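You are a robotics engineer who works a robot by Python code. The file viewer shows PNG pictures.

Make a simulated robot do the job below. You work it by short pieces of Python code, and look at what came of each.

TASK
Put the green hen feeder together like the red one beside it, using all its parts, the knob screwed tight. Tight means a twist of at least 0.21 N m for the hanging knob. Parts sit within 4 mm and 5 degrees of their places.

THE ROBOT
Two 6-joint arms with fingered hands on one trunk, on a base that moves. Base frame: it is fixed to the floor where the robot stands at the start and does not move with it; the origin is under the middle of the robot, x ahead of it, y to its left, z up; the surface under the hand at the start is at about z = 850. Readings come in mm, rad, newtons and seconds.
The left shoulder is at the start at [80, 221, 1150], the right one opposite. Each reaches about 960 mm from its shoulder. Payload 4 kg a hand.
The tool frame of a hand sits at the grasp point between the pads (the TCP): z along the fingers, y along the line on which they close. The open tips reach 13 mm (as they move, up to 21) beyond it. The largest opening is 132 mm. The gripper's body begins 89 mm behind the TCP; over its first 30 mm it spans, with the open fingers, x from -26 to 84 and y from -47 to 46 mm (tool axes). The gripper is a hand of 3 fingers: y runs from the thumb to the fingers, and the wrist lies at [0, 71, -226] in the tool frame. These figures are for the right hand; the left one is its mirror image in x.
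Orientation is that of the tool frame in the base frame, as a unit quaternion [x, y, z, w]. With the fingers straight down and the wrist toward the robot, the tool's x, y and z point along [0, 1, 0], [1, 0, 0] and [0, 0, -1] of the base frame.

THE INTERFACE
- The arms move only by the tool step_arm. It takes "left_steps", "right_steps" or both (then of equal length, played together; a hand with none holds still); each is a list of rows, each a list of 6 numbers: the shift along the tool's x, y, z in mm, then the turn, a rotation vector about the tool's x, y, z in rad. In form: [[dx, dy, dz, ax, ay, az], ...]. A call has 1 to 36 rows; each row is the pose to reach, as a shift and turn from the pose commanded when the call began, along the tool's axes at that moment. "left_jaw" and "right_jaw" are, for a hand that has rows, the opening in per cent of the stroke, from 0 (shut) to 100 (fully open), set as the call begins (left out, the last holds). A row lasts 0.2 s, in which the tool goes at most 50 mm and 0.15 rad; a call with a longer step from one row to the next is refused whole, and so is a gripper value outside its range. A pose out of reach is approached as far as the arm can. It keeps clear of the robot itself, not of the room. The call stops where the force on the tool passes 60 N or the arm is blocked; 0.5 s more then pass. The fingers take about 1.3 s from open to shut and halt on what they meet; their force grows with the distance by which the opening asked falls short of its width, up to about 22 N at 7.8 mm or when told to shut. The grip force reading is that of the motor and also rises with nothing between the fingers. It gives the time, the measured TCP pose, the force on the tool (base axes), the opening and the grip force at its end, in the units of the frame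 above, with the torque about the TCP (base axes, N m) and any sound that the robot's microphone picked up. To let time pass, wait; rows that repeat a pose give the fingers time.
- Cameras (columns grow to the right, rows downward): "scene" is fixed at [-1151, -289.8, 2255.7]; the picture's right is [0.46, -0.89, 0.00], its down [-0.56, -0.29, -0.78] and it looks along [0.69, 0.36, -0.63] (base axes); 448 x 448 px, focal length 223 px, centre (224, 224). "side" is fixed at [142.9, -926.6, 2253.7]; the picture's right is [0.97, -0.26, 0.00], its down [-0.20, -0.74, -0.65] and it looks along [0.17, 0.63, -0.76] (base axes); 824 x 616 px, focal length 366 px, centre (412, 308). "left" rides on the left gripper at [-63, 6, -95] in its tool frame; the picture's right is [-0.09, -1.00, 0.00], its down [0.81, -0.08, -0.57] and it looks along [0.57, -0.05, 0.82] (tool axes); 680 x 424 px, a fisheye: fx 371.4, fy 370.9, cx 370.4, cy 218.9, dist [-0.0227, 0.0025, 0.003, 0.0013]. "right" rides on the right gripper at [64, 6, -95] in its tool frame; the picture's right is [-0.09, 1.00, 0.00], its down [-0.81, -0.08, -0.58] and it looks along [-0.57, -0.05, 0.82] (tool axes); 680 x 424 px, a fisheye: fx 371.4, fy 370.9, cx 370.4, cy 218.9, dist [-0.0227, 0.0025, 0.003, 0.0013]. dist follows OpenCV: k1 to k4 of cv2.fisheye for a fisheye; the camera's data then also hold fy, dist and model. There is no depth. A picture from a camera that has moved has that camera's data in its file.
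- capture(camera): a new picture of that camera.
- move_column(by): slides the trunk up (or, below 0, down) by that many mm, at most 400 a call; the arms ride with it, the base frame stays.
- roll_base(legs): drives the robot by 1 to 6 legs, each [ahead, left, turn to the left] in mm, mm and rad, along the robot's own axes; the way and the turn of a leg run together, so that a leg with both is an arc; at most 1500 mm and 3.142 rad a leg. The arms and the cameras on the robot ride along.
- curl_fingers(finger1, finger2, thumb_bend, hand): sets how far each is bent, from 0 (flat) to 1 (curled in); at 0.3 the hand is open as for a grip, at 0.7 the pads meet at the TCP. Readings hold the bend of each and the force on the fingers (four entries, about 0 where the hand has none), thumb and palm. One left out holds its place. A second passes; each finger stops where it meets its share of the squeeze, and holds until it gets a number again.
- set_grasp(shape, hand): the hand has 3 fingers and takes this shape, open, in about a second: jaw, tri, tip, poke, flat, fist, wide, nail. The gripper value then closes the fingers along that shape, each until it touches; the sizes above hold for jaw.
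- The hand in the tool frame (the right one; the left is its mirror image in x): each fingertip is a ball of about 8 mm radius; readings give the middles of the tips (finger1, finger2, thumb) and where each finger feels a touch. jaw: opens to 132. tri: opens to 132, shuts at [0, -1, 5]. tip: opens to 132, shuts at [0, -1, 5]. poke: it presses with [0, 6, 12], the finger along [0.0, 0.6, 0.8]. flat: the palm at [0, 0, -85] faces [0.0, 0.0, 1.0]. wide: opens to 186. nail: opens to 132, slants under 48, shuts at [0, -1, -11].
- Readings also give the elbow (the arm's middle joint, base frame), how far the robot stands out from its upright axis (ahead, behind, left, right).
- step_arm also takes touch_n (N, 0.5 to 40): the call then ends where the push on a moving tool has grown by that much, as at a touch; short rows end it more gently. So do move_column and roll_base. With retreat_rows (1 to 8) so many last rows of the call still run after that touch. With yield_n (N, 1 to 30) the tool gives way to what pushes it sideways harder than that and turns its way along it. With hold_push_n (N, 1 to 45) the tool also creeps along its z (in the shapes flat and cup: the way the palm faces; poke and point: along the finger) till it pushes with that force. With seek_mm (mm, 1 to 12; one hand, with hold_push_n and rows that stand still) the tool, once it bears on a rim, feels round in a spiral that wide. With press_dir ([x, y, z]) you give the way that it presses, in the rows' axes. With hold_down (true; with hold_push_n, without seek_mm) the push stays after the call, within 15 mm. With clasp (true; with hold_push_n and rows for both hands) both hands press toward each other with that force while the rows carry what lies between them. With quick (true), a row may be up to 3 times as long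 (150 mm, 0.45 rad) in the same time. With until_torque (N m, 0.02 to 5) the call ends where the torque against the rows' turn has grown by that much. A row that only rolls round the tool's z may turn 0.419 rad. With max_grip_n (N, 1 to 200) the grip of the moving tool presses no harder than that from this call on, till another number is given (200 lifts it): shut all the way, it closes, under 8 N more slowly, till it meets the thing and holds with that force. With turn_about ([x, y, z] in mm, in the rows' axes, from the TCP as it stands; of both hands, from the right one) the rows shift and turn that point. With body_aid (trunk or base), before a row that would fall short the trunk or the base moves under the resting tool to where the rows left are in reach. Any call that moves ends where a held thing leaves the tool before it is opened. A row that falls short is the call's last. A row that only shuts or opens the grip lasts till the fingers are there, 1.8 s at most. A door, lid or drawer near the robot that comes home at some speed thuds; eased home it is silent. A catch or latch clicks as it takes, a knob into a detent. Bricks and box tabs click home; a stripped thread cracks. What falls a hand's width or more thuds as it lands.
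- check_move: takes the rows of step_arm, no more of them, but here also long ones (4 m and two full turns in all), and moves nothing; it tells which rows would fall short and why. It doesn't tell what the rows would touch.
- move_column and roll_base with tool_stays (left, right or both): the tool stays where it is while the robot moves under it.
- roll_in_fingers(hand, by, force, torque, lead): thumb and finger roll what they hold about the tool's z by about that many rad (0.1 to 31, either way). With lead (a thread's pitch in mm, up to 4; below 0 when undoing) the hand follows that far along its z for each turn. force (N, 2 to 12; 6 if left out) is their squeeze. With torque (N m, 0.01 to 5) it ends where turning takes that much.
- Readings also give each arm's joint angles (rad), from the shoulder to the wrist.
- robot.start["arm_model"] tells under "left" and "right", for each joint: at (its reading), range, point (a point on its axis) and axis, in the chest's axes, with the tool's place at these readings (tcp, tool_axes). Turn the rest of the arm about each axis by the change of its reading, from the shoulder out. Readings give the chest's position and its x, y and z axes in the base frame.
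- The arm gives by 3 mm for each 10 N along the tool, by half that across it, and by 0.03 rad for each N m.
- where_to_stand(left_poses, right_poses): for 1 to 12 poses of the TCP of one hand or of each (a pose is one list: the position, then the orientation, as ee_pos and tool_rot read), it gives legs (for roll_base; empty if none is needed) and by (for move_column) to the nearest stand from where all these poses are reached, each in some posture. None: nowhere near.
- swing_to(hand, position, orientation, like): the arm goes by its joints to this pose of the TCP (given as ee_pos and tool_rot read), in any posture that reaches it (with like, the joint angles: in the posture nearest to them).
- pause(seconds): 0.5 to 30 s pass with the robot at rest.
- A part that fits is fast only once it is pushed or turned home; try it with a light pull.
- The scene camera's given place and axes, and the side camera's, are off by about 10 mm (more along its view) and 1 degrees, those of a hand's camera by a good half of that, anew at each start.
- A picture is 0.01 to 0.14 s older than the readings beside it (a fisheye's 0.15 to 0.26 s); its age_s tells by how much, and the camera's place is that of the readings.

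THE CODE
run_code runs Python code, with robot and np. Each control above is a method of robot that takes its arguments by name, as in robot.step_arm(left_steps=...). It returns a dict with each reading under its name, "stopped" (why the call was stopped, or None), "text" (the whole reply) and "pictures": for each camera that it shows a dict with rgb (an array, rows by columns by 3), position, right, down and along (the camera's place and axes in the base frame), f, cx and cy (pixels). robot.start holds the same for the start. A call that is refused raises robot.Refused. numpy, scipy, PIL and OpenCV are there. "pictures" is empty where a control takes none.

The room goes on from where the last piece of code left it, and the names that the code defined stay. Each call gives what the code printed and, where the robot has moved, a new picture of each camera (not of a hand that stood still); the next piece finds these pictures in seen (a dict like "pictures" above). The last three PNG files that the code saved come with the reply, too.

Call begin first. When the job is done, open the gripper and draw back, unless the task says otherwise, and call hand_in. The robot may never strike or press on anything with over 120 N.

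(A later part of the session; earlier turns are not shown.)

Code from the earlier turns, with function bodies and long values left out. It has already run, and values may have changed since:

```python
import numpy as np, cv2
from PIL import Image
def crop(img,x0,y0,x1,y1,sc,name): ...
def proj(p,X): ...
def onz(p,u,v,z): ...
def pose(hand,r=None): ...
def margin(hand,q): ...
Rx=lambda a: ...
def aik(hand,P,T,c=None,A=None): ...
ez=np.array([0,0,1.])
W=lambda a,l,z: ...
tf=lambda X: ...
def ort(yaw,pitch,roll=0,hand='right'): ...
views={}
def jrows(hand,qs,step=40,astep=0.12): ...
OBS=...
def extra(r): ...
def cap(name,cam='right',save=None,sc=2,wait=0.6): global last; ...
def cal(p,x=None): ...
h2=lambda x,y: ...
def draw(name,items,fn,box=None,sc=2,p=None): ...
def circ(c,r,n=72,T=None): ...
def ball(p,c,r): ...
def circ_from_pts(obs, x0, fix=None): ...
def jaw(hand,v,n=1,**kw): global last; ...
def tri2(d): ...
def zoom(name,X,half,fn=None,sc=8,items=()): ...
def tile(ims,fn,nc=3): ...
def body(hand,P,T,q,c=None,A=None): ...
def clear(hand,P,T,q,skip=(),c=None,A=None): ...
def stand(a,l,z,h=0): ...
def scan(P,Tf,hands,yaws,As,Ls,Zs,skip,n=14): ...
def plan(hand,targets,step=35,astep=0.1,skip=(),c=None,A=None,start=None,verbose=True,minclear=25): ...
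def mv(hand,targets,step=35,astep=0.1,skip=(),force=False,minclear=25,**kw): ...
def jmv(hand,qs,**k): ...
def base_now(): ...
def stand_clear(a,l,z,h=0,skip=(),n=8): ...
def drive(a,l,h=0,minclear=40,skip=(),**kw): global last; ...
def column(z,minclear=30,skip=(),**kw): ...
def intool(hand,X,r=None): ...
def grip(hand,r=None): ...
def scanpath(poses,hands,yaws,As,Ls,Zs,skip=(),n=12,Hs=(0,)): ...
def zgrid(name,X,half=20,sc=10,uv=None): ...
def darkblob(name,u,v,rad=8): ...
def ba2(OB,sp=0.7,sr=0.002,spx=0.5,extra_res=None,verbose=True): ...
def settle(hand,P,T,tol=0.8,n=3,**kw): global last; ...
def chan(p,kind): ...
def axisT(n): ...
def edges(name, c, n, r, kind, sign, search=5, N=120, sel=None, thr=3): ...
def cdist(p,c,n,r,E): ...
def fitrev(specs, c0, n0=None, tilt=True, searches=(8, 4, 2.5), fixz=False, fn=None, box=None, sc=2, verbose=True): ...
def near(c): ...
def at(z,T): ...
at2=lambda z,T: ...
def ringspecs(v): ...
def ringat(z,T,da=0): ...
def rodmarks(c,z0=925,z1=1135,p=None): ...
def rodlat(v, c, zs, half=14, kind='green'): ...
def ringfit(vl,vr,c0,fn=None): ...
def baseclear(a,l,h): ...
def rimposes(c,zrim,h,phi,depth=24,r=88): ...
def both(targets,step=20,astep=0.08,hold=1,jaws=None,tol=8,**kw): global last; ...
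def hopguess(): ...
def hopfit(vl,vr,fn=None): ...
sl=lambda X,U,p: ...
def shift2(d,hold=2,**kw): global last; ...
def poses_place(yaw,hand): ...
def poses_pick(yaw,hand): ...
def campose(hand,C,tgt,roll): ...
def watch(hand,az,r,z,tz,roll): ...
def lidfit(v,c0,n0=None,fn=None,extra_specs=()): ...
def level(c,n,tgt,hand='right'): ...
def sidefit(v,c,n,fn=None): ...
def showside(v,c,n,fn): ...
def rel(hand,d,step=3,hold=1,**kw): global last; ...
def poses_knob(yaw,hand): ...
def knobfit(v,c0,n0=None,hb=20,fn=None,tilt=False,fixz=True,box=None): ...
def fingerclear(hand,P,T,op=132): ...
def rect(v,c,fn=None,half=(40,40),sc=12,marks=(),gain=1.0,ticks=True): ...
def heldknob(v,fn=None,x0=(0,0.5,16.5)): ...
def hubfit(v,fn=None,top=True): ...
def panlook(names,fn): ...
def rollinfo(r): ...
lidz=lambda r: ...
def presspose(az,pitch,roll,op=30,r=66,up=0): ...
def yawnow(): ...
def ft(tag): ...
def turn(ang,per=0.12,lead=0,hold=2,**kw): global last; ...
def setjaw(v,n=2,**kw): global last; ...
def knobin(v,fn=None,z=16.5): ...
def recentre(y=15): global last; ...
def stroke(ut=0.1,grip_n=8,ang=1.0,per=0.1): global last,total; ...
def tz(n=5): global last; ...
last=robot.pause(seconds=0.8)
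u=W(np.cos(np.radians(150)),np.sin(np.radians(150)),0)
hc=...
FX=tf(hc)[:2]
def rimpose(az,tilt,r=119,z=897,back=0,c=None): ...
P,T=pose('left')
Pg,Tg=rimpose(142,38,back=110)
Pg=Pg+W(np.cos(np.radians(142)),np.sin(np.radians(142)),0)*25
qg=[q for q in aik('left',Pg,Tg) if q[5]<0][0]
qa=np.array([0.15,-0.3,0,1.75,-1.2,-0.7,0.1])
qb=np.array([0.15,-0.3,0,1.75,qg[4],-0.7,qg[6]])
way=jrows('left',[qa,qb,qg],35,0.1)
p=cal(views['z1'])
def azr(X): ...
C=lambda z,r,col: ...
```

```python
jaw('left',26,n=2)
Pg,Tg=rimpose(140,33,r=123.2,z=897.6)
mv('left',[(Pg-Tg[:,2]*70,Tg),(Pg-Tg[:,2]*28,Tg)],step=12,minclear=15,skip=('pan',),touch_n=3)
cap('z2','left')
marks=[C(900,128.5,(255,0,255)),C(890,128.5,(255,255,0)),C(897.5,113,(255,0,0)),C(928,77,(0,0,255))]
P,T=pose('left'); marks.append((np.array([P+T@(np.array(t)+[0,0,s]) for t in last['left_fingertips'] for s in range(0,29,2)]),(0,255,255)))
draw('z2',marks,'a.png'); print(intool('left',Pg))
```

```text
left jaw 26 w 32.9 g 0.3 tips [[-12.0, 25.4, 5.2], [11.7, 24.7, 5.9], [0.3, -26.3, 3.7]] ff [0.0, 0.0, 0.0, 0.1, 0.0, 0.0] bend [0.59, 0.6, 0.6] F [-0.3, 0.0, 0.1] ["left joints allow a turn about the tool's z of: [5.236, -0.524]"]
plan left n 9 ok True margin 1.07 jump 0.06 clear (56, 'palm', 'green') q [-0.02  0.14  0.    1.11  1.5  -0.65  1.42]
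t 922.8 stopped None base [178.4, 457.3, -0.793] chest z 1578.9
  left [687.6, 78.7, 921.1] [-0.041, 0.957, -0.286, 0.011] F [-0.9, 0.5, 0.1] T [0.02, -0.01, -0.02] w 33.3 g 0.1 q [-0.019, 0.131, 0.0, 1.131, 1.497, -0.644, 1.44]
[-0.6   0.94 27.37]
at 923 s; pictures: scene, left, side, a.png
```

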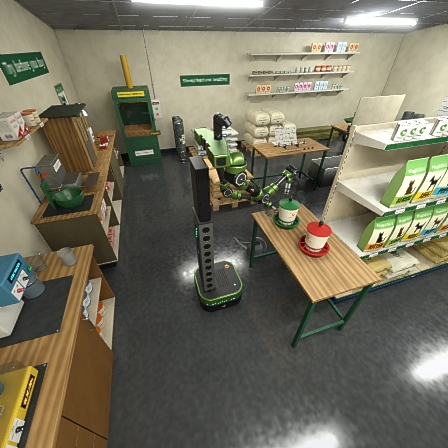

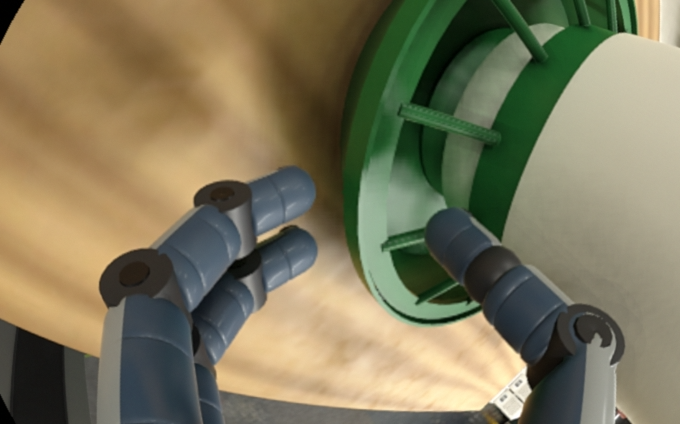

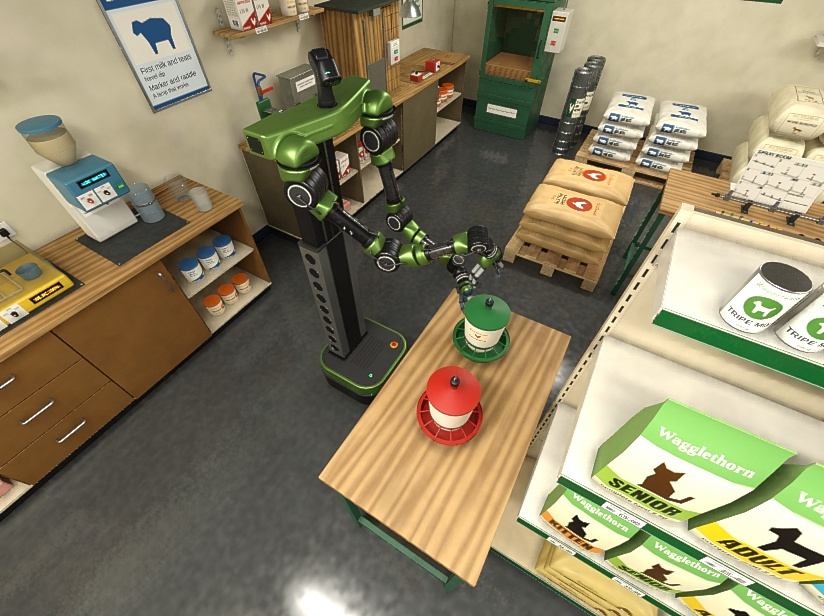

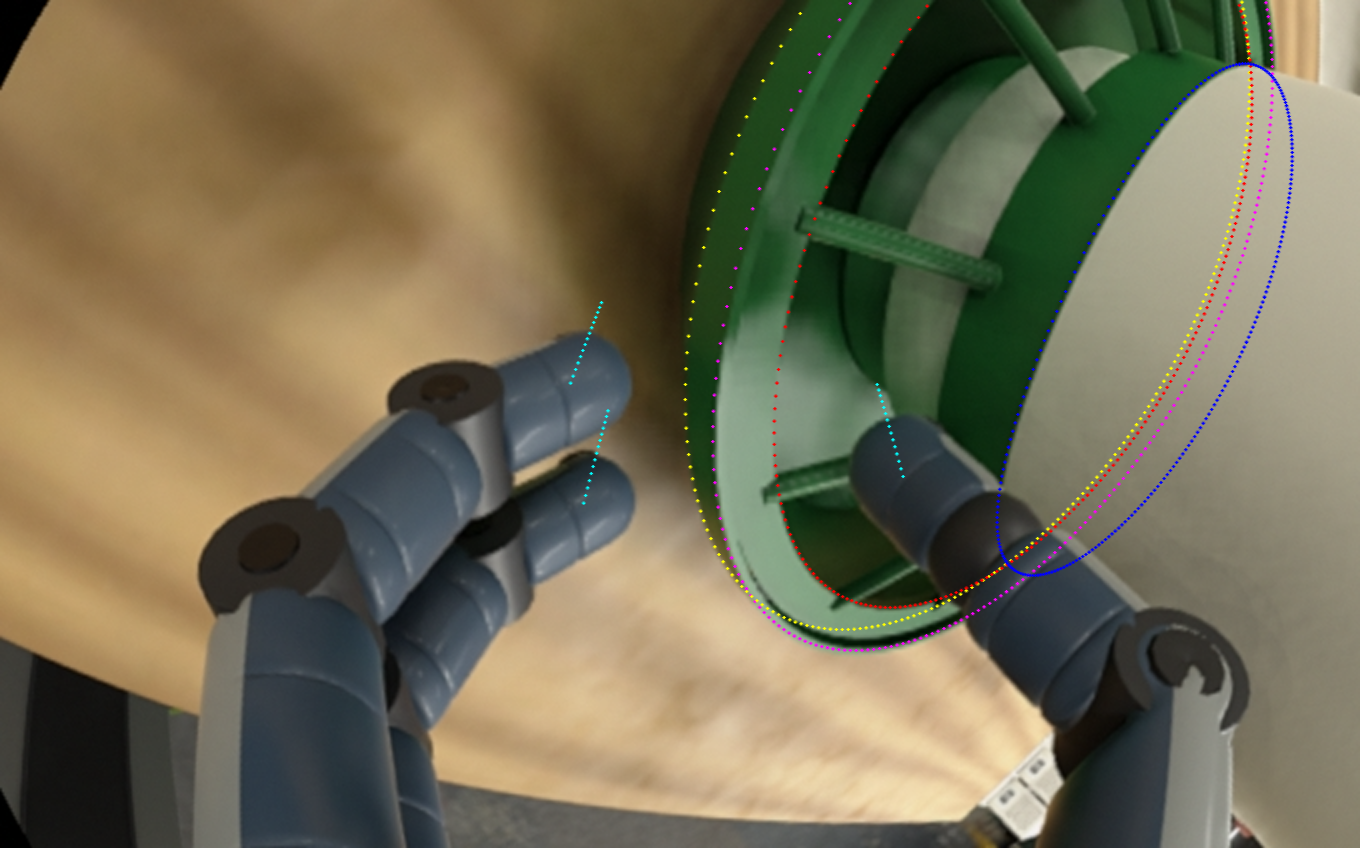

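```python
r=mv('left',[(Pg,Tg)],step=4,minclear=15,skip=('pan',),touch_n=2.5)
cap('z3','left'); grip('left')
if not r['stopped']:
    jaw('left',0,n=3,max_grip_n=6); last=robot.pause(seconds=0.8); grip('left')
    cap('z4','left',wait=0)
    Image.fromarray(np.vstack([cv2.resize(views[n_]['rgb'][60:330,200:620],None,fx=2.4,fy=2.4,interpolation=cv2.INTER_CUBIC) for n_ in ('z3','z4')])).save('a.png')
```

```text
plan left n 7 ok True margin 0.90 jump 0.04 clear (40, 'palm', 'green') q [-0.04  0.22  0.    0.93  1.65 -0.63  1.26]
t 925.3 stopped None base [178.4, 457.3, -0.793] chest z 1578.9
  left [688.1, 65.1, 896.7] [-0.035, 0.958, -0.284, 0.012] F [0.5, 0.4, 0.6] T [-0.01, 0.04, -0.03] w 33.3 g 0.1 q [-0.042, 0.208, 0.0, 0.955, 1.63, -0.628, 1.271]
left w 33.3 g 0.1 tips [[-12.0, 25.4, 5.2], [11.7, 24.7, 5.9], [0.3, -26.3, 3.7]] ff [0.0, 0.1, 0.0, 0.1, 0.1, 0.0] touch None F [-0.49, 0.08, -0.03] T [0.0, 0.01, 0.01]
left jaw 0 w 10.2 g 5.5 tips [[-12.2, 13.8, 4.8], [12.1, 13.5, 5.6], [-0.9, -13.2, 3.6]] ff [3.1, 3.0, 0.1, 0.0, 4.7, 0.0] bend [0.67, 0.67, 0.67] F [0.7, -0.7, -3.6] ["left joints allow a turn about the tool's z of: [5.236, -0.524]"]
left w 10.2 g 5.8 tips [[-12.2, 13.8, 4.8], [12.1, 13.5, 5.6], [-0.9, -13.2, 3.6]] ff [3.0, 2.9, 0.0, 0.0, 4.8, 0.1] touch [[-11.1, 8.4, 1.1], [10.8, 10.0, 0.5], [0.7, -6.5, 2.1]] F [-0.27, -0.58, -3.54] T [-0.01, 0.02, -0.02]
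at 934 s; pictures: scene, left, side, a.png
```

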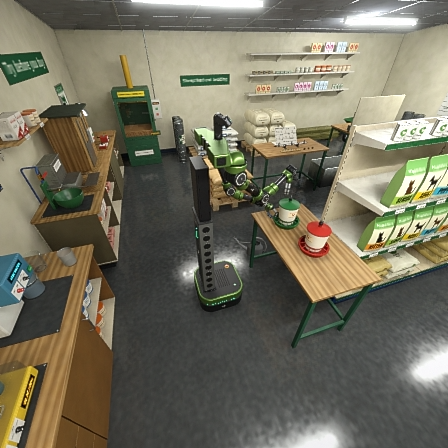

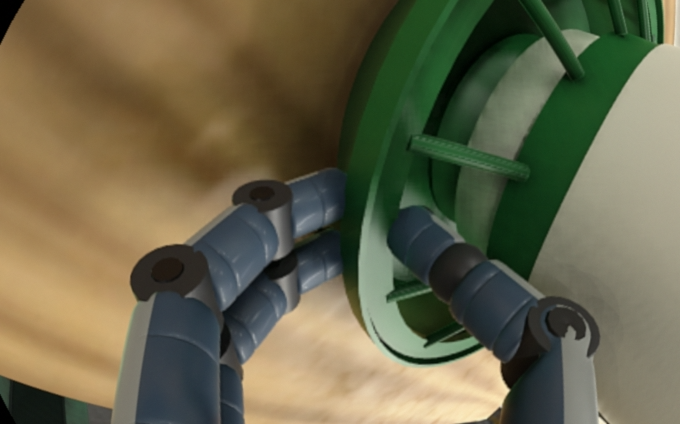

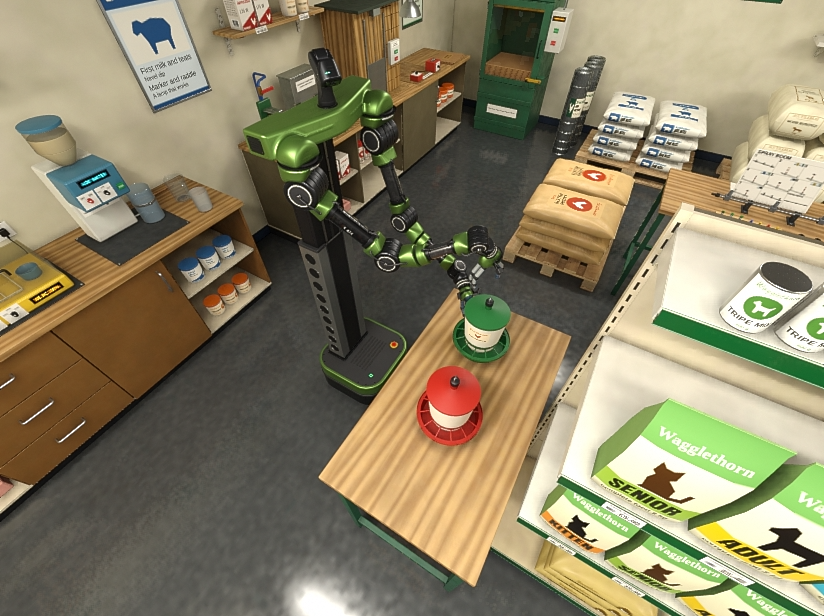

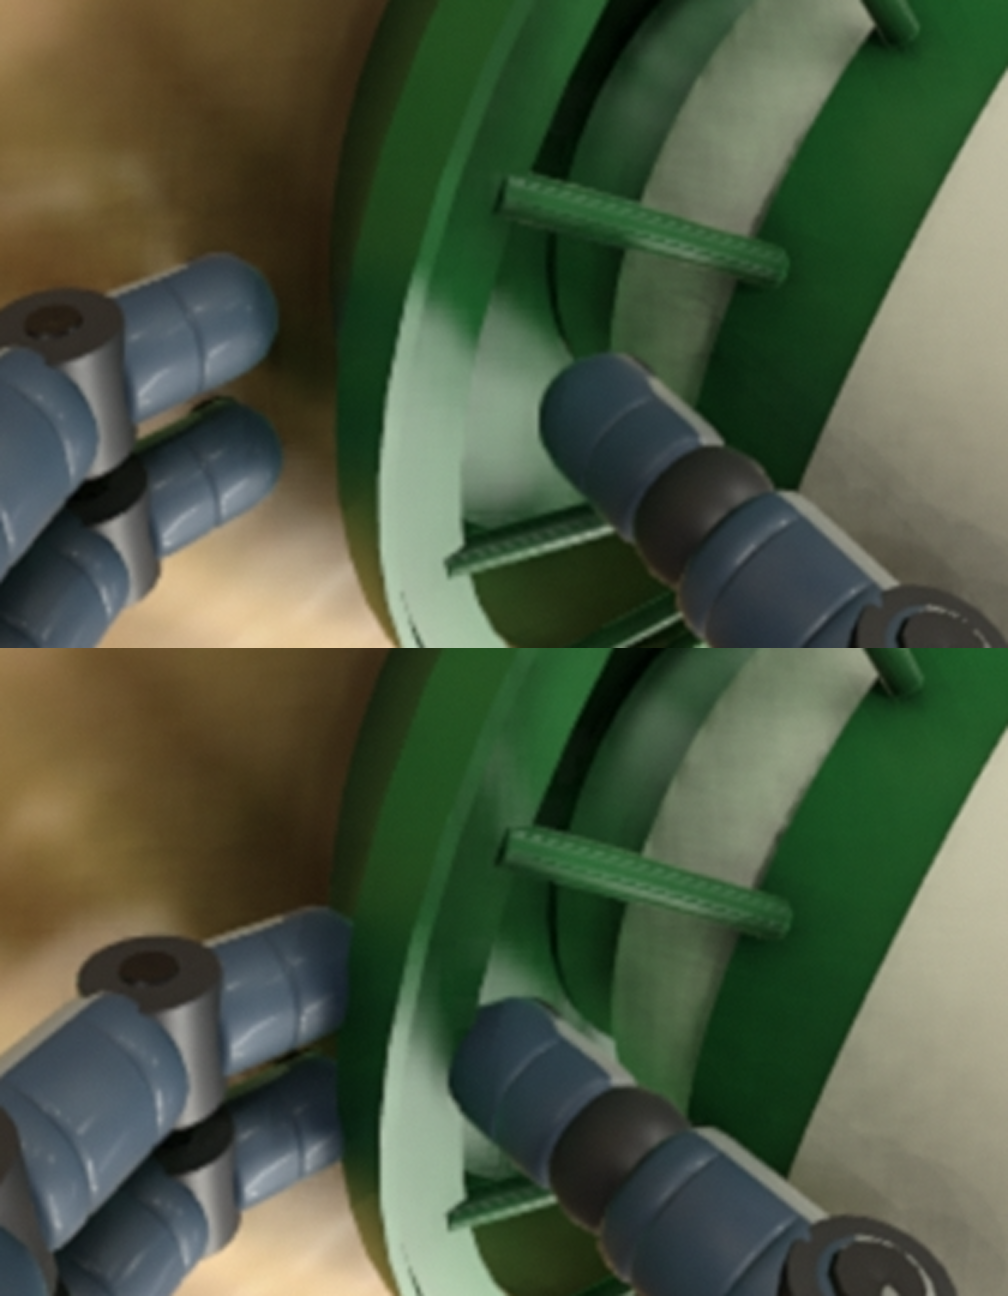

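```python
rel('left',-ez*1.5,step=0.5); last=robot.pause(seconds=0.6); grip('left')
jaw('left',0,n=3,max_grip_n=12); last=robot.pause(seconds=0.8); grip('left')
for i in range(3):
    if last['left_mean force'][2]<-1.5: rel('left',-ez*0.8,step=0.4); last=robot.pause(seconds=0.6); grip('left')
d=W(492.6-FX[0],497.6-FX[1],0); print(tf(d))
r=rel('left',d*0.5,step=2.5,touch_n=10); last=robot.pause(seconds=0.6); grip('left')
if not r['stopped']: r=rel('left',d*0.5,step=2.5,touch_n=10); last=robot.pause(seconds=0.6); grip('left')
cap('z5','left',wait=0,save='a.png'); cap('z6','right',wait=0,save='b.png')
```

```text
t 936.6 stopped None base [178.4, 457.3, -0.793] chest z 1578.9
  left [689.0, 64.7, 895.7] [-0.035, 0.958, -0.284, 0.013] F [0.3, -1.1, -2.5] T [-0.01, 0.05, 0.04] w 10.1 g 5.7 q [-0.042, 0.213, 0.0, 0.942, 1.641, -0.63, 1.258]
[436.85 536.72 895.7 ] []
left w 9.8 g 5.8 tips [[-12.2, 13.8, 4.8], [11.7, 11.4, 5.6], [1.4, -14.3, 4.0]] ff [2.6, 2.7, 0.0, 0.1, 4.9, 0.0] touch [[-11.1, 9.8, 0.7], [10.7, 8.9, 0.7], [0.2, -5.9, 1.6]] F [-0.41, -0.69, -2.24] T [-0.02, -0.01, 0.03]
left jaw 0 w 7.6 g 11.8 tips [[-11.1, 10.0, 3.9], [11.7, 8.1, 5.2], [-1.0, -11.2, 2.7]] ff [4.6, 5.0, 0.0, 0.1, 7.5, 0.1] bend [0.69, 0.69, 0.68] F [1.5, -1.1, -3.2] ["left joints allow a turn about the tool's z of: [5.236, -0.524]"]
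left w 7.8 g 11.7 tips [[-11.1, 10.0, 3.9], [11.7, 8.1, 5.2], [-1.0, -11.2, 2.7]] ff [4.7, 5.2, 0.0, 0.1, 7.9, 0.0] touch [[-11.2, 8.2, -0.7], [10.9, 6.7, 0.0], [0.9, -6.3, -2.4]] F [0.1, -1.02, -3.52] T [0.02, 0.0, -0.01]
t 941.3 stopped None base [178.4, 457.3, -0.793] chest z 1578.8
  left [688.4, 63.3, 893.9] [-0.035, 0.958, -0.284, 0.013] F [0.0, -1.0, -3.9] T [-0.03, -0.01, -0.02] w 7.8 g 11.6 q [-0.042, 0.213, 0.0, 0.939, 1.646, -0.628, 1.251]
[437.42 535.31 893.9 ] []
left w 7.8 g 11.9 tips [[-11.1, 10.0, 3.9], [11.7, 8.1, 5.2], [-1.0, -11.2, 2.7]] ff [4.6, 5.2, 0.0, 0.0, 7.8, 0.0] touch [[-10.9, 8.4, -1.0], [10.5, 8.2, 0.1], [-0.1, -5.9, -1.6]] F [-0.08, -1.1, -3.21] T [-0.03, 0.0, 0.05]
t 943.4 stopped None base [178.4, 457.3, -0.793] chest z 1578.8
  left [688.3, 63.4, 893.8] [-0.035, 0.958, -0.284, 0.013] F [1.1, -0.9, -3.3] T [-0.05, 0.03, 0.01] w 7.8 g 12.2 q [-0.042, 0.213, 0.0, 0.939, 1.646, -0.628, 1.251]
[437.28 535.31 893.8 ] []
left w 7.8 g 12.1 tips [[-11.1, 10.0, 3.9], [11.7, 8.1, 5.2], [-1.0, -11.2, 2.7]] ff [4.7, 5.2, 0.0, 0.0, 7.9, 0.0] touch [[-11.5, 8.5, -0.9], [11.2, 8.6, -0.1], [-0.1, -5.7, -1.5]] F [0.1, -0.89, -3.4] T [-0.03, -0.03, 0.0]
t 945.5 stopped None base [178.4, 457.3, -0.793] chest z 1578.9
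  left [688.6, 66.1, 892.2] [-0.036, 0.958, -0.284, 0.012] F [-0.1, 1.2, -3.3] T [-0.03, -0.01, -0.01] w 7.8 g 11.9 q [-0.042, 0.218, 0.0, 0.925, 1.656, -0.63, 1.239]
[435.57 537.42 892.2 ] []
left w 7.4 g 12.2 tips [[-12.4, 9.2, 5.4], [11.7, 8.1, 5.2], [-1.0, -11.2, 2.7]] ff [5.0, 5.4, 0.0, 0.0, 7.8, 0.1] touch [[-10.9, 7.9, -0.3], [11.6, 6.7, 0.3], [0.4, -6.1, -2.1]] F [0.23, 0.74, -2.36] T [0.01, -0.03, -0.02]
[-38.68  39.91   0.  ]
t 949.9 stopped None base [178.4, 457.3, -0.793] chest z 1578.8
  left [689.3, 93.2, 891.6] [-0.036, 0.958, -0.283, 0.012] F [0.1, -0.8, -3.3] T [0.0, 0.03, 0.01] w 7.9 g 12.0 q [0.007, 0.154, 0.0, 1.011, 1.6, -0.674, 1.285]
[416.73 556.92 891.6 ] []
left w 7.9 g 11.7 tips [[-12.1, 8.9, 4.1], [11.7, 8.1, 5.2], [-1.0, -11.2, 2.7]] ff [5.2, 4.9, 0.1, 0.0, 8.0, 0.0] touch [[-11.5, 6.8, -0.6], [11.2, 6.0, 1.1], [-0.4, -5.8, -2.7]] F [0.08, -0.53, -3.7] T [0.03, 0.02, -0.02]
t 954.2 stopped None base [178.4, 457.3, -0.793] chest z 1578.8
  left [689.3, 120.5, 891.4] [-0.036, 0.958, -0.283, 0.012] F [-0.1, 0.0, -3.9] T [0.05, 0.01, -0.01] w 7.4 g 12.1 q [0.061, 0.094, 0.0, 1.087, 1.557, -0.723, 1.312]
[397.26 576.05 891.4 ] []
left w 7.4 g 11.9 tips [[-12.1, 8.9, 4.1], [12.0, 9.1, 4.5], [-1.0, -11.2, 2.7]] ff [4.8, 4.8, 0.0, 0.1, 8.2, 0.0] touch [[-10.9, 6.9, 0.3], [11.3, 5.0, 3.5], [0.2, -5.4, -2.1]] F [-0.22, -0.82, -3.77] T [0.04, 0.02, -0.04]
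at 958 s; pictures: scene, left, side, a.png, b.png
```

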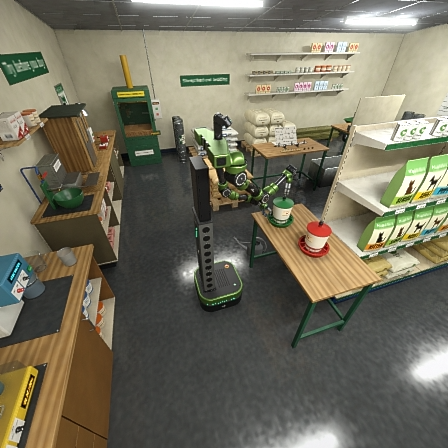

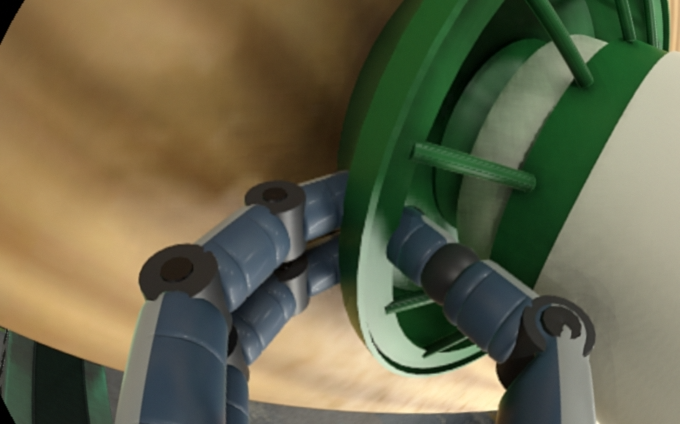

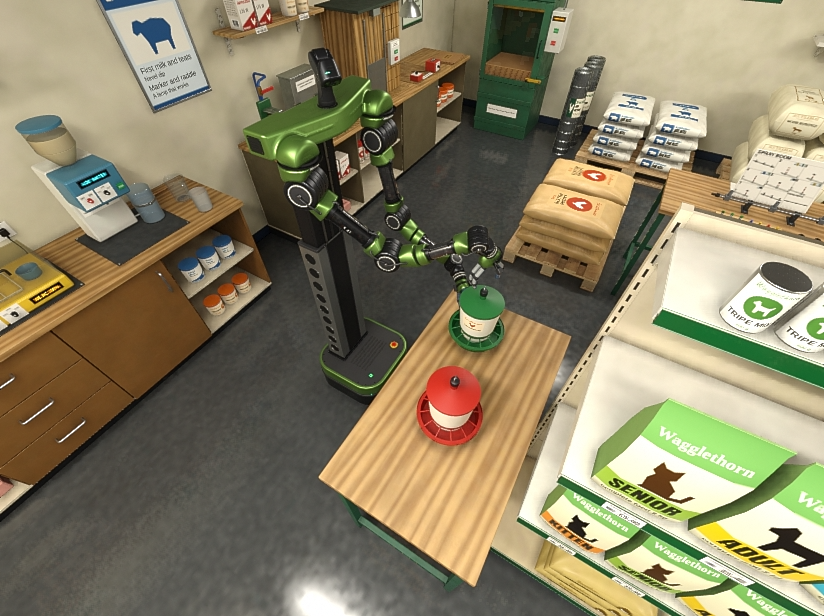

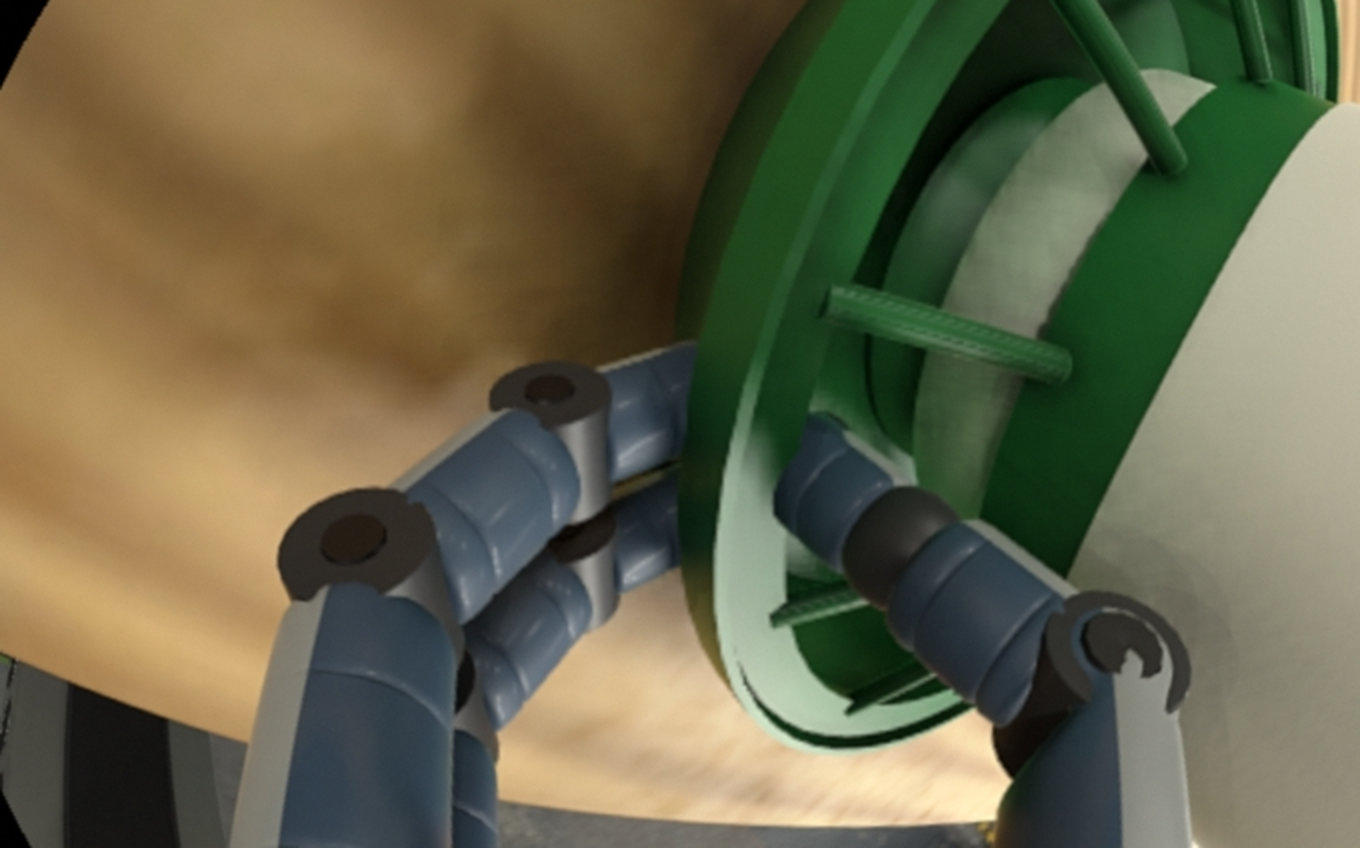

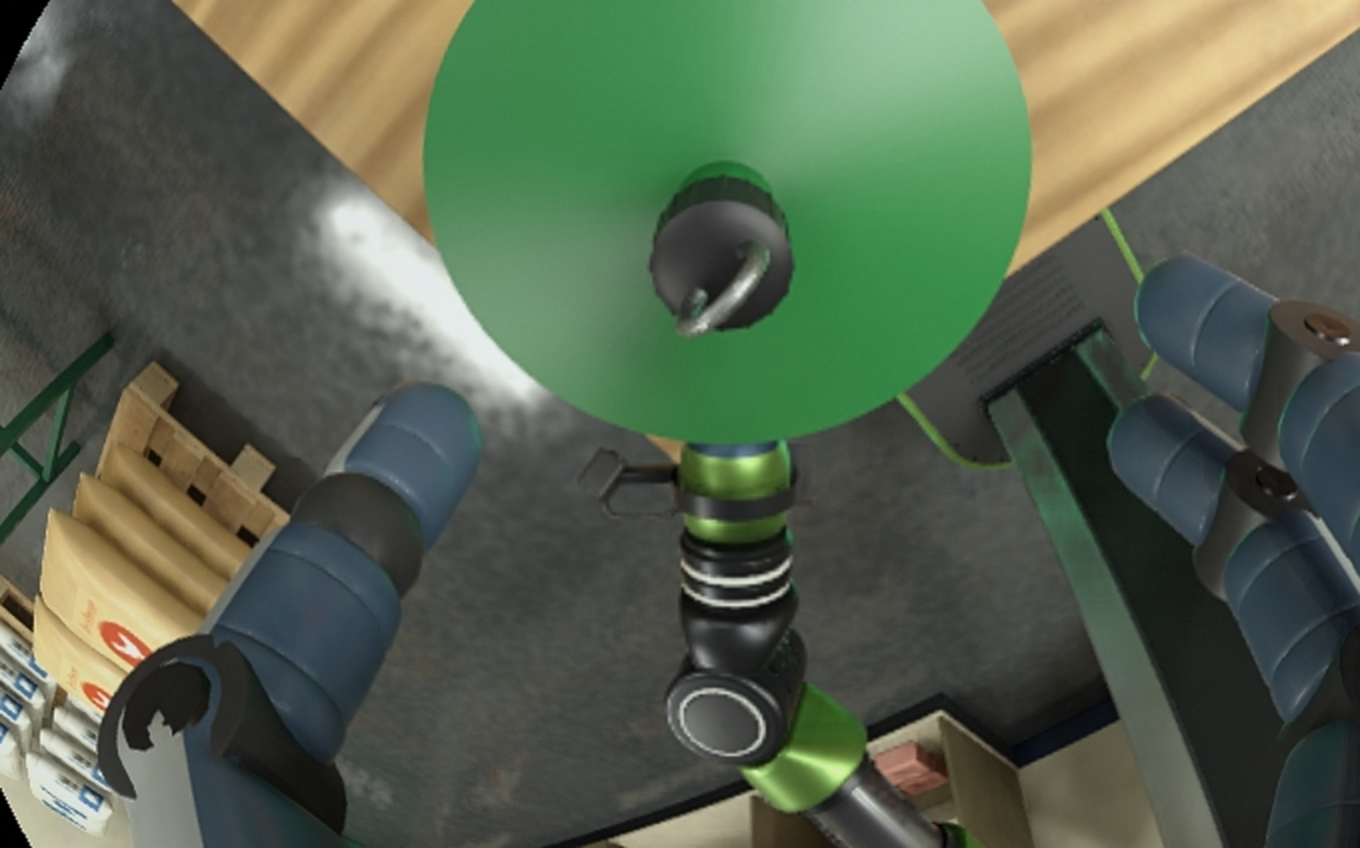

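```python
def topfit(v,c0,fn=None,tilt=True):
    p=cal(views[v]); Ub=proj(p,np.array([c0]))[0]; Ut=proj(p,np.array([c0+ez*20]))[0]
    return fitrev([(v,-43.3,96,'green',-1,lambda X,U,p:U[1]<185 or 345<U[0]<440),(v,20,16,'green',1,lambda X,U,p:U[1]>Ut[1]-5),(v,0,16,'green',1,lambda X,U,p:U[1]<Ub[1]-5)],c0,searches=(12,5,3),tilt=tilt,fn=fn)
c,n=topfit('z6',W(492.6,497.6,1124))
for i in range(6):
    if last['left_mean force'][2]>-0.3: break
    rel('left',-ez*1.0,step=0.5); last=robot.pause(seconds=0.6); print(last['left_mean force'],last['left_gripper_width'])
grip('left')
cap('z7','left',wait=0); cap('z8','right',wait=0)
c,n=topfit('z8',c,'a.png')
```

```text
fit c [ 488.32  498.97 1123.78] tilt deg (a,l) [-0.03  0.31] n [68, 68, 42] med res 0.5
t 960.6 stopped None base [178.4, 457.3, -0.793] chest z 1578.8
  left [689.2, 120.5, 891.2] [-0.036, 0.958, -0.283, 0.012] F [-0.2, -0.8, -3.4] T [0.02, 0.04, -0.03] w 7.4 g 11.9 q [0.061, 0.094, 0.0, 1.087, 1.557, -0.723, 1.312]
[397.19 575.98 891.2 ] []
[0.17, -0.32, -3.94] 7.4
t 962.7 stopped None base [178.4, 457.3, -0.793] chest z 1578.9
  left [691.0, 120.2, 891.4] [-0.036, 0.958, -0.283, 0.012] F [-0.1, 1.3, -1.7] T [0.06, 0.01, 0.0] w 7.4 g 12.2 q [0.059, 0.098, 0.0, 1.082, 1.562, -0.721, 1.307]
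[398.67 577.06 891.4 ] []
[0.45, 0.28, -0.95] 7.4
t 964.8 stopped None base [178.4, 457.3, -0.793] chest z 1578.9
  left [690.9, 120.3, 890.9] [-0.036, 0.958, -0.283, 0.012] F [0.2, 0.5, 1.2] T [0.07, 0.04, -0.01] w 7.2 g 11.4 q [0.061, 0.098, 0.0, 1.079, 1.562, -0.723, 1.306]
[398.53 577.05 890.9 ] []
[0.73, 0.19, 1.93] 7.1
left w 7.1 g 12.2 tips [[-12.0, 7.8, 3.9], [12.1, 7.7, 3.4], [-1.0, -11.2, 2.7]] ff [4.2, 5.4, 0.0, 0.1, 9.0, 0.0] touch [[-11.2, 4.6, 2.6], [9.6, 3.0, 5.7], [0.4, -6.0, -1.4]] F [0.73, 0.19, 1.93] T [0.02, 0.01, -0.03]
fit c [ 488.34  499.34 1123.71] tilt deg (a,l) [0.07 0.47] n [68, 60, 48] med res 0.5
at 967 s; pictures: scene, side, a.png
```

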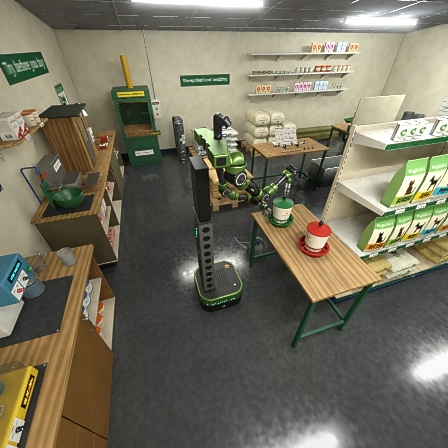

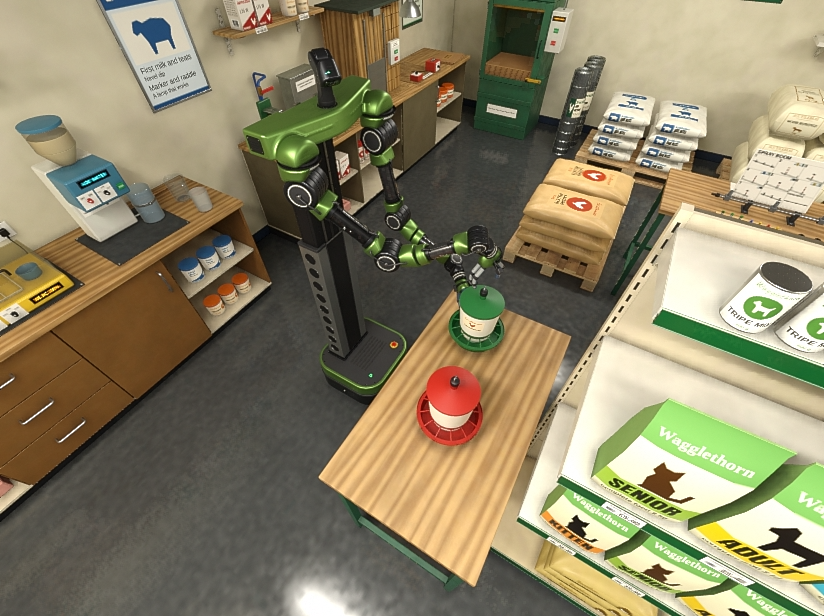

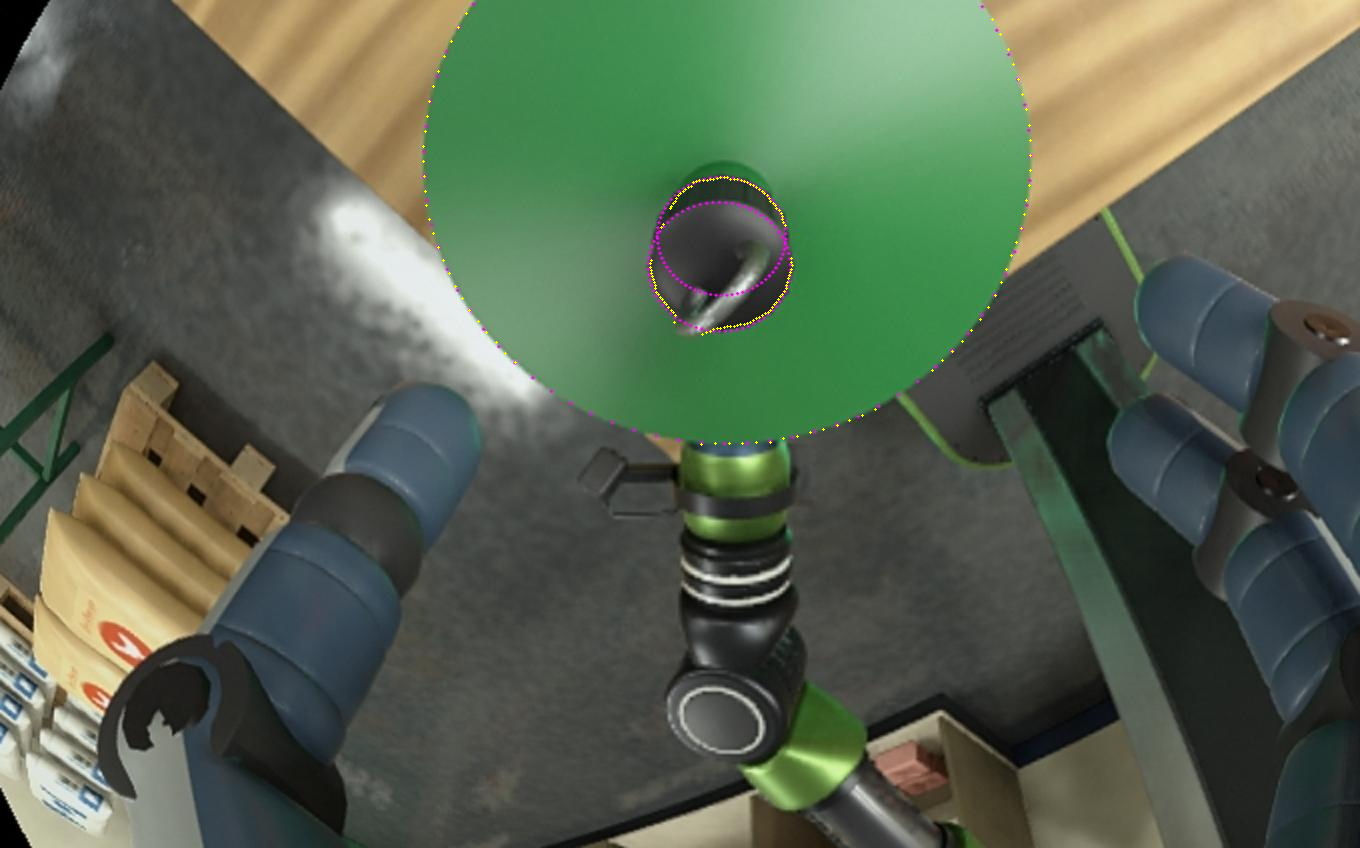

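```python
FX=tf(c)[:2]; ROD=FX.copy()
for k_ in('green','rod','pan','collar'): OBS[k_]=(FX[0],FX[1])+OBS[k_][2:]
jaw('right',40,n=2)
TS=ort(5,90); Pk=W(*FX,1141)-TS@np.array([-0.8,0.8,0])
mv('right',[(Pk+ez*55,TS)],step=15,astep=0.08,skip=('rod',),minclear=40)
mv('right',[(Pk,TS)],step=6,skip=('rod',),minclear=40,touch_n=2.5)
for i in range(2):
    cap('tmp','right'); k,c_,b=knobin('tmp',z=17.3); e=np.array([(k[0]+b[1])/2+0.8,(k[1]+b[2])/2-0.8]); print(k,tf(c_),b,e)
    if np.linalg.norm(e)<0.7: break
    last=robot.step_arm(right_steps=[[float(e[0]),float(e[1]),0,0,0,0]]*3)
cap('aa1','right',save='a.png'); print(knobin('aa1',z=17.3)); grip('left')
```

```text
right jaw 40 w 52.9 g 0.1 tips [[12.0, 34.9, 4.4], [-12.0, 33.8, 5.7], [0.4, -35.0, 4.0]] ff [0.0, 0.1, 0.1, 0.0, 0.0, 0.0] bend [0.54, 0.54, 0.54] F [0.5, -0.6, 1.3] ["right joints allow a turn about the tool's z of: [0.349, -1.396]"]
plan right n 9 ok True margin 0.36 jump 0.08 clear (157, 'cam', 'green') q [-0.32  0.85  0.    1.01  0.68 -1.65  1.93]
t 974.0 stopped None base [178.4, 457.3, -0.793] chest z 1578.9
  right [700.2, 2.4, 1196.3] [0.938, -0.347, -0.003, -0.001] F [-0.4, -0.6, -0.1] T [-0.05, 0.03, -0.02] w 52.9 g 0.1 q [-0.318, 0.845, 0.0, 1.03, 0.679, -1.66, 1.943]
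plan right n 10 ok True margin 0.37 jump 0.04 clear (102, 'cam', 'green') q [-0.32  0.83  0.    0.89  0.68 -1.54  1.84]
t 976.8 stopped None base [178.4, 457.3, -0.793] chest z 1578.9
  right [700.0, 2.2, 1141.2] [0.938, -0.346, 0.001, -0.002] F [0.4, 0.1, 0.1] T [-0.01, -0.04, -0.03] w 52.9 g 0.0 q [-0.316, 0.813, 0.0, 0.927, 0.677, -1.552, 1.854]
[-2.12  3.71 19.35] [ 487.28  496.89 1121.64] (np.float64(18.55886166550378), np.float64(-0.5), np.float64(3.5)) [-0.51  2.81]
[ 0.64 -2.19 18.59] [ 488.19  498.97 1121.82] (np.float64(20.925877795708193), np.float64(1.5), np.float64(-2.5)) [ 1.87 -3.15]
(array([-3.31,  0.73, 17.89]), array([ 697.96,    1.55, 1124.11]), (np.float64(19.71813324508902), np.float64(-3.5), np.float64(0.5)))
left w 7.7 g 11.3 tips [[-12.0, 7.8, 3.9], [12.1, 7.7, 3.4], [0.6, -9.8, 1.9]] ff [4.2, 5.0, 0.1, 0.0, 9.0, 0.0] touch [[-11.2, 3.3, 3.4], [9.3, 2.9, 4.9], [1.5, -6.9, -2.7]] F [0.61, 0.01, 0.29] T [0.12, 0.02, -0.02]
at 980 s; pictures: scene, right, side, a.png
```

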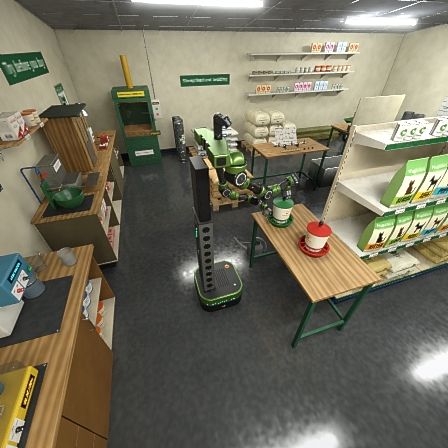

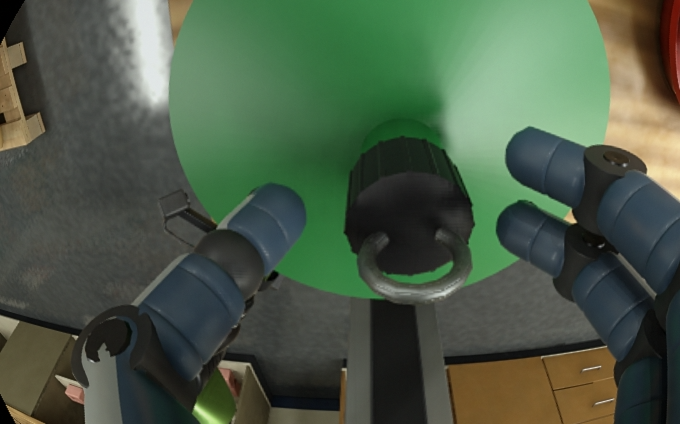

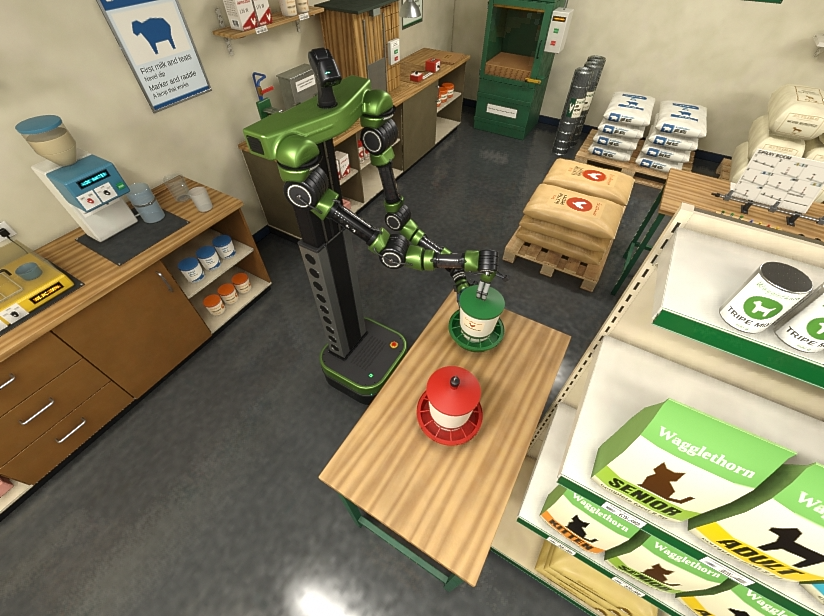

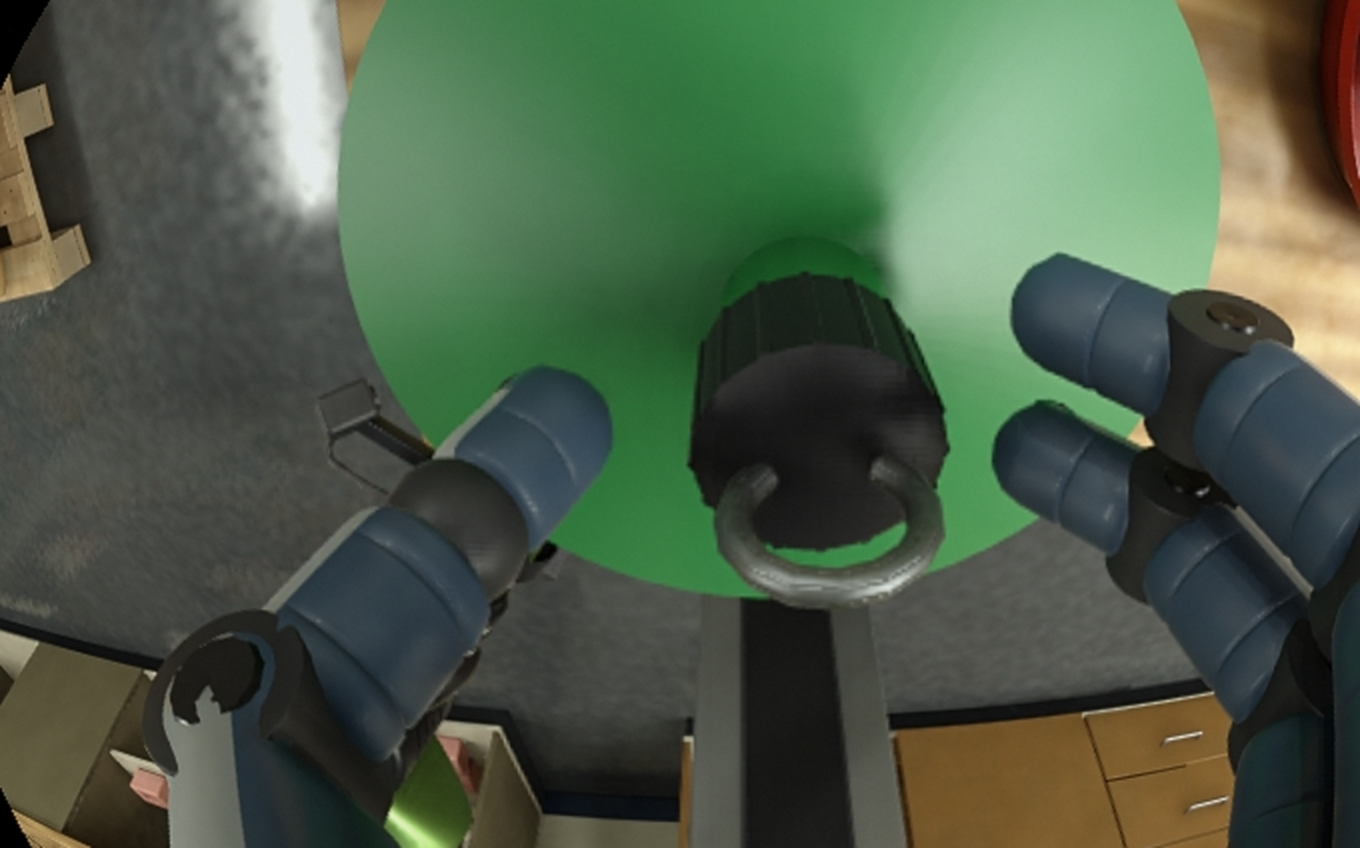

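```python
KC=[-1.,0.8,0.]
print('free',tz(4))
setjaw(27,n=2); setjaw(0,n=4,max_grip_n=8); setjaw(0,n=4,max_grip_n=20); last=robot.pause(seconds=1.0); ft('shut'); grip('right'); cap('ab0','right',wait=0); cap('ab1','left',wait=0); y0=yawnow()
def tighten(goal,nmax,stp=0.06):
    for i in range(nmax):
        turn(stp,per=0.03,lead=1.25,hold=1); m,v=tz(2); tips=np.array(last['right_fingertips']); ff=np.array(last['right_finger forces'])[[0,1,4]]
        print('turned %.2f'%np.radians(y0-yawnow()),m,v,'F',(pose('right')[1].T@last['right_mean force']).round(1),'tips y',tips[:,1],'th x',tips[2,0],'ff',ff,'L',last['left_mean force'],last['left_ft_torque'],[l for l in extra(last) if 'joints allow' not in l])
        if m>=goal or ff.min()<2.5 or abs(tips[0,1]-tips[1,1])>6.5 or abs(tips[2,0])>3.5 or yawnow()<-45: break
tighten(0.29,7)
cap('ab2','right',wait=0); cap('ab3','left',wait=0)
Image.fromarray(np.hstack([cv2.resize(views[n_]['rgb'][90:340,300:540],None,fx=3,fy=3,interpolation=cv2.INTER_CUBIC) for n_ in ('ab0','ab2')])).save('a.png')
Image.fromarray(np.hstack([cv2.resize(views[n_]['rgb'][0:400,300:680],None,fx=1.8,fy=1.8,interpolation=cv2.INTER_CUBIC) for n_ in ('ab1','ab3')])).save('b.png')
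```

```text
free (np.float64(0.022), [0.0, 0.04, 0.01, 0.04])
shut yaw 4.6 tcp [ 489.6  500.4 1141.8] Ftool [ 0.8 -1.9  0.2] Tz -0.12 w 22.8 ff [ 8.1 11.6 21.1] | L [-1.9, -1.0, -0.1]  []
right w 22.8 g 20.0 tips [[11.4, 17.4, 4.8], [-11.8, 19.1, 5.2], [0.1, -19.7, 4.3]] ff [8.1, 11.6, 0.0, 0.0, 21.1, 0.0] touch [[9.1, 12.4, 5.5], [-8.6, 13.3, 5.8], [-2.0, -14.9, 3.8]] F [1.9, 0.92, -0.24] T [-0.04, 0.02, -0.12]
turned 0.05 0.08 [0.06, 0.1] F [-0.6 -1.5 -0.2] tips y [ 17.   19.1 -19.7] th x 0.1 ff [ 8.1 11.2 17.7] L [0.6, -1.72, 0.23] [0.08, 0.04, 0.03] []
turned 0.11 0.145 [0.13, 0.16] F [-0.   0.1 -0. ] tips y [ 17.   19.6 -18.1] th x -0.1 ff [ 8.4 11.1 16.7] L [1.08, -1.53, 0.11] [0.09, 0.0, -0.01] []
turned 0.16 0.205 [0.19, 0.22] F [-0.2  0.8 -0. ] tips y [ 16.3  19.6 -18.1] th x -0.1 ff [ 8.1 11.9 15.9] L [1.5, 0.11, 0.26] [0.11, 0.02, -0.01] []
turned 0.22 0.27 [0.28, 0.26] F [1.2 1.9 0. ] tips y [ 16.3  19.6 -18.1] th x -0.1 ff [ 8.1 12.5 16.2] L [1.52, 0.78, -0.36] [0.1, 0.01, 0.0] []
turned 0.28 0.315 [0.28, 0.35] F [ 0.5  3.6 -0.6] tips y [ 14.8  21.  -18.6] th x -0.3 ff [ 7.6 13.4 15.8] L [2.15, 1.64, -0.18] [0.12, 0.0, -0.07] []
at 997 s; pictures: scene, right, side, a.png, b.png
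```

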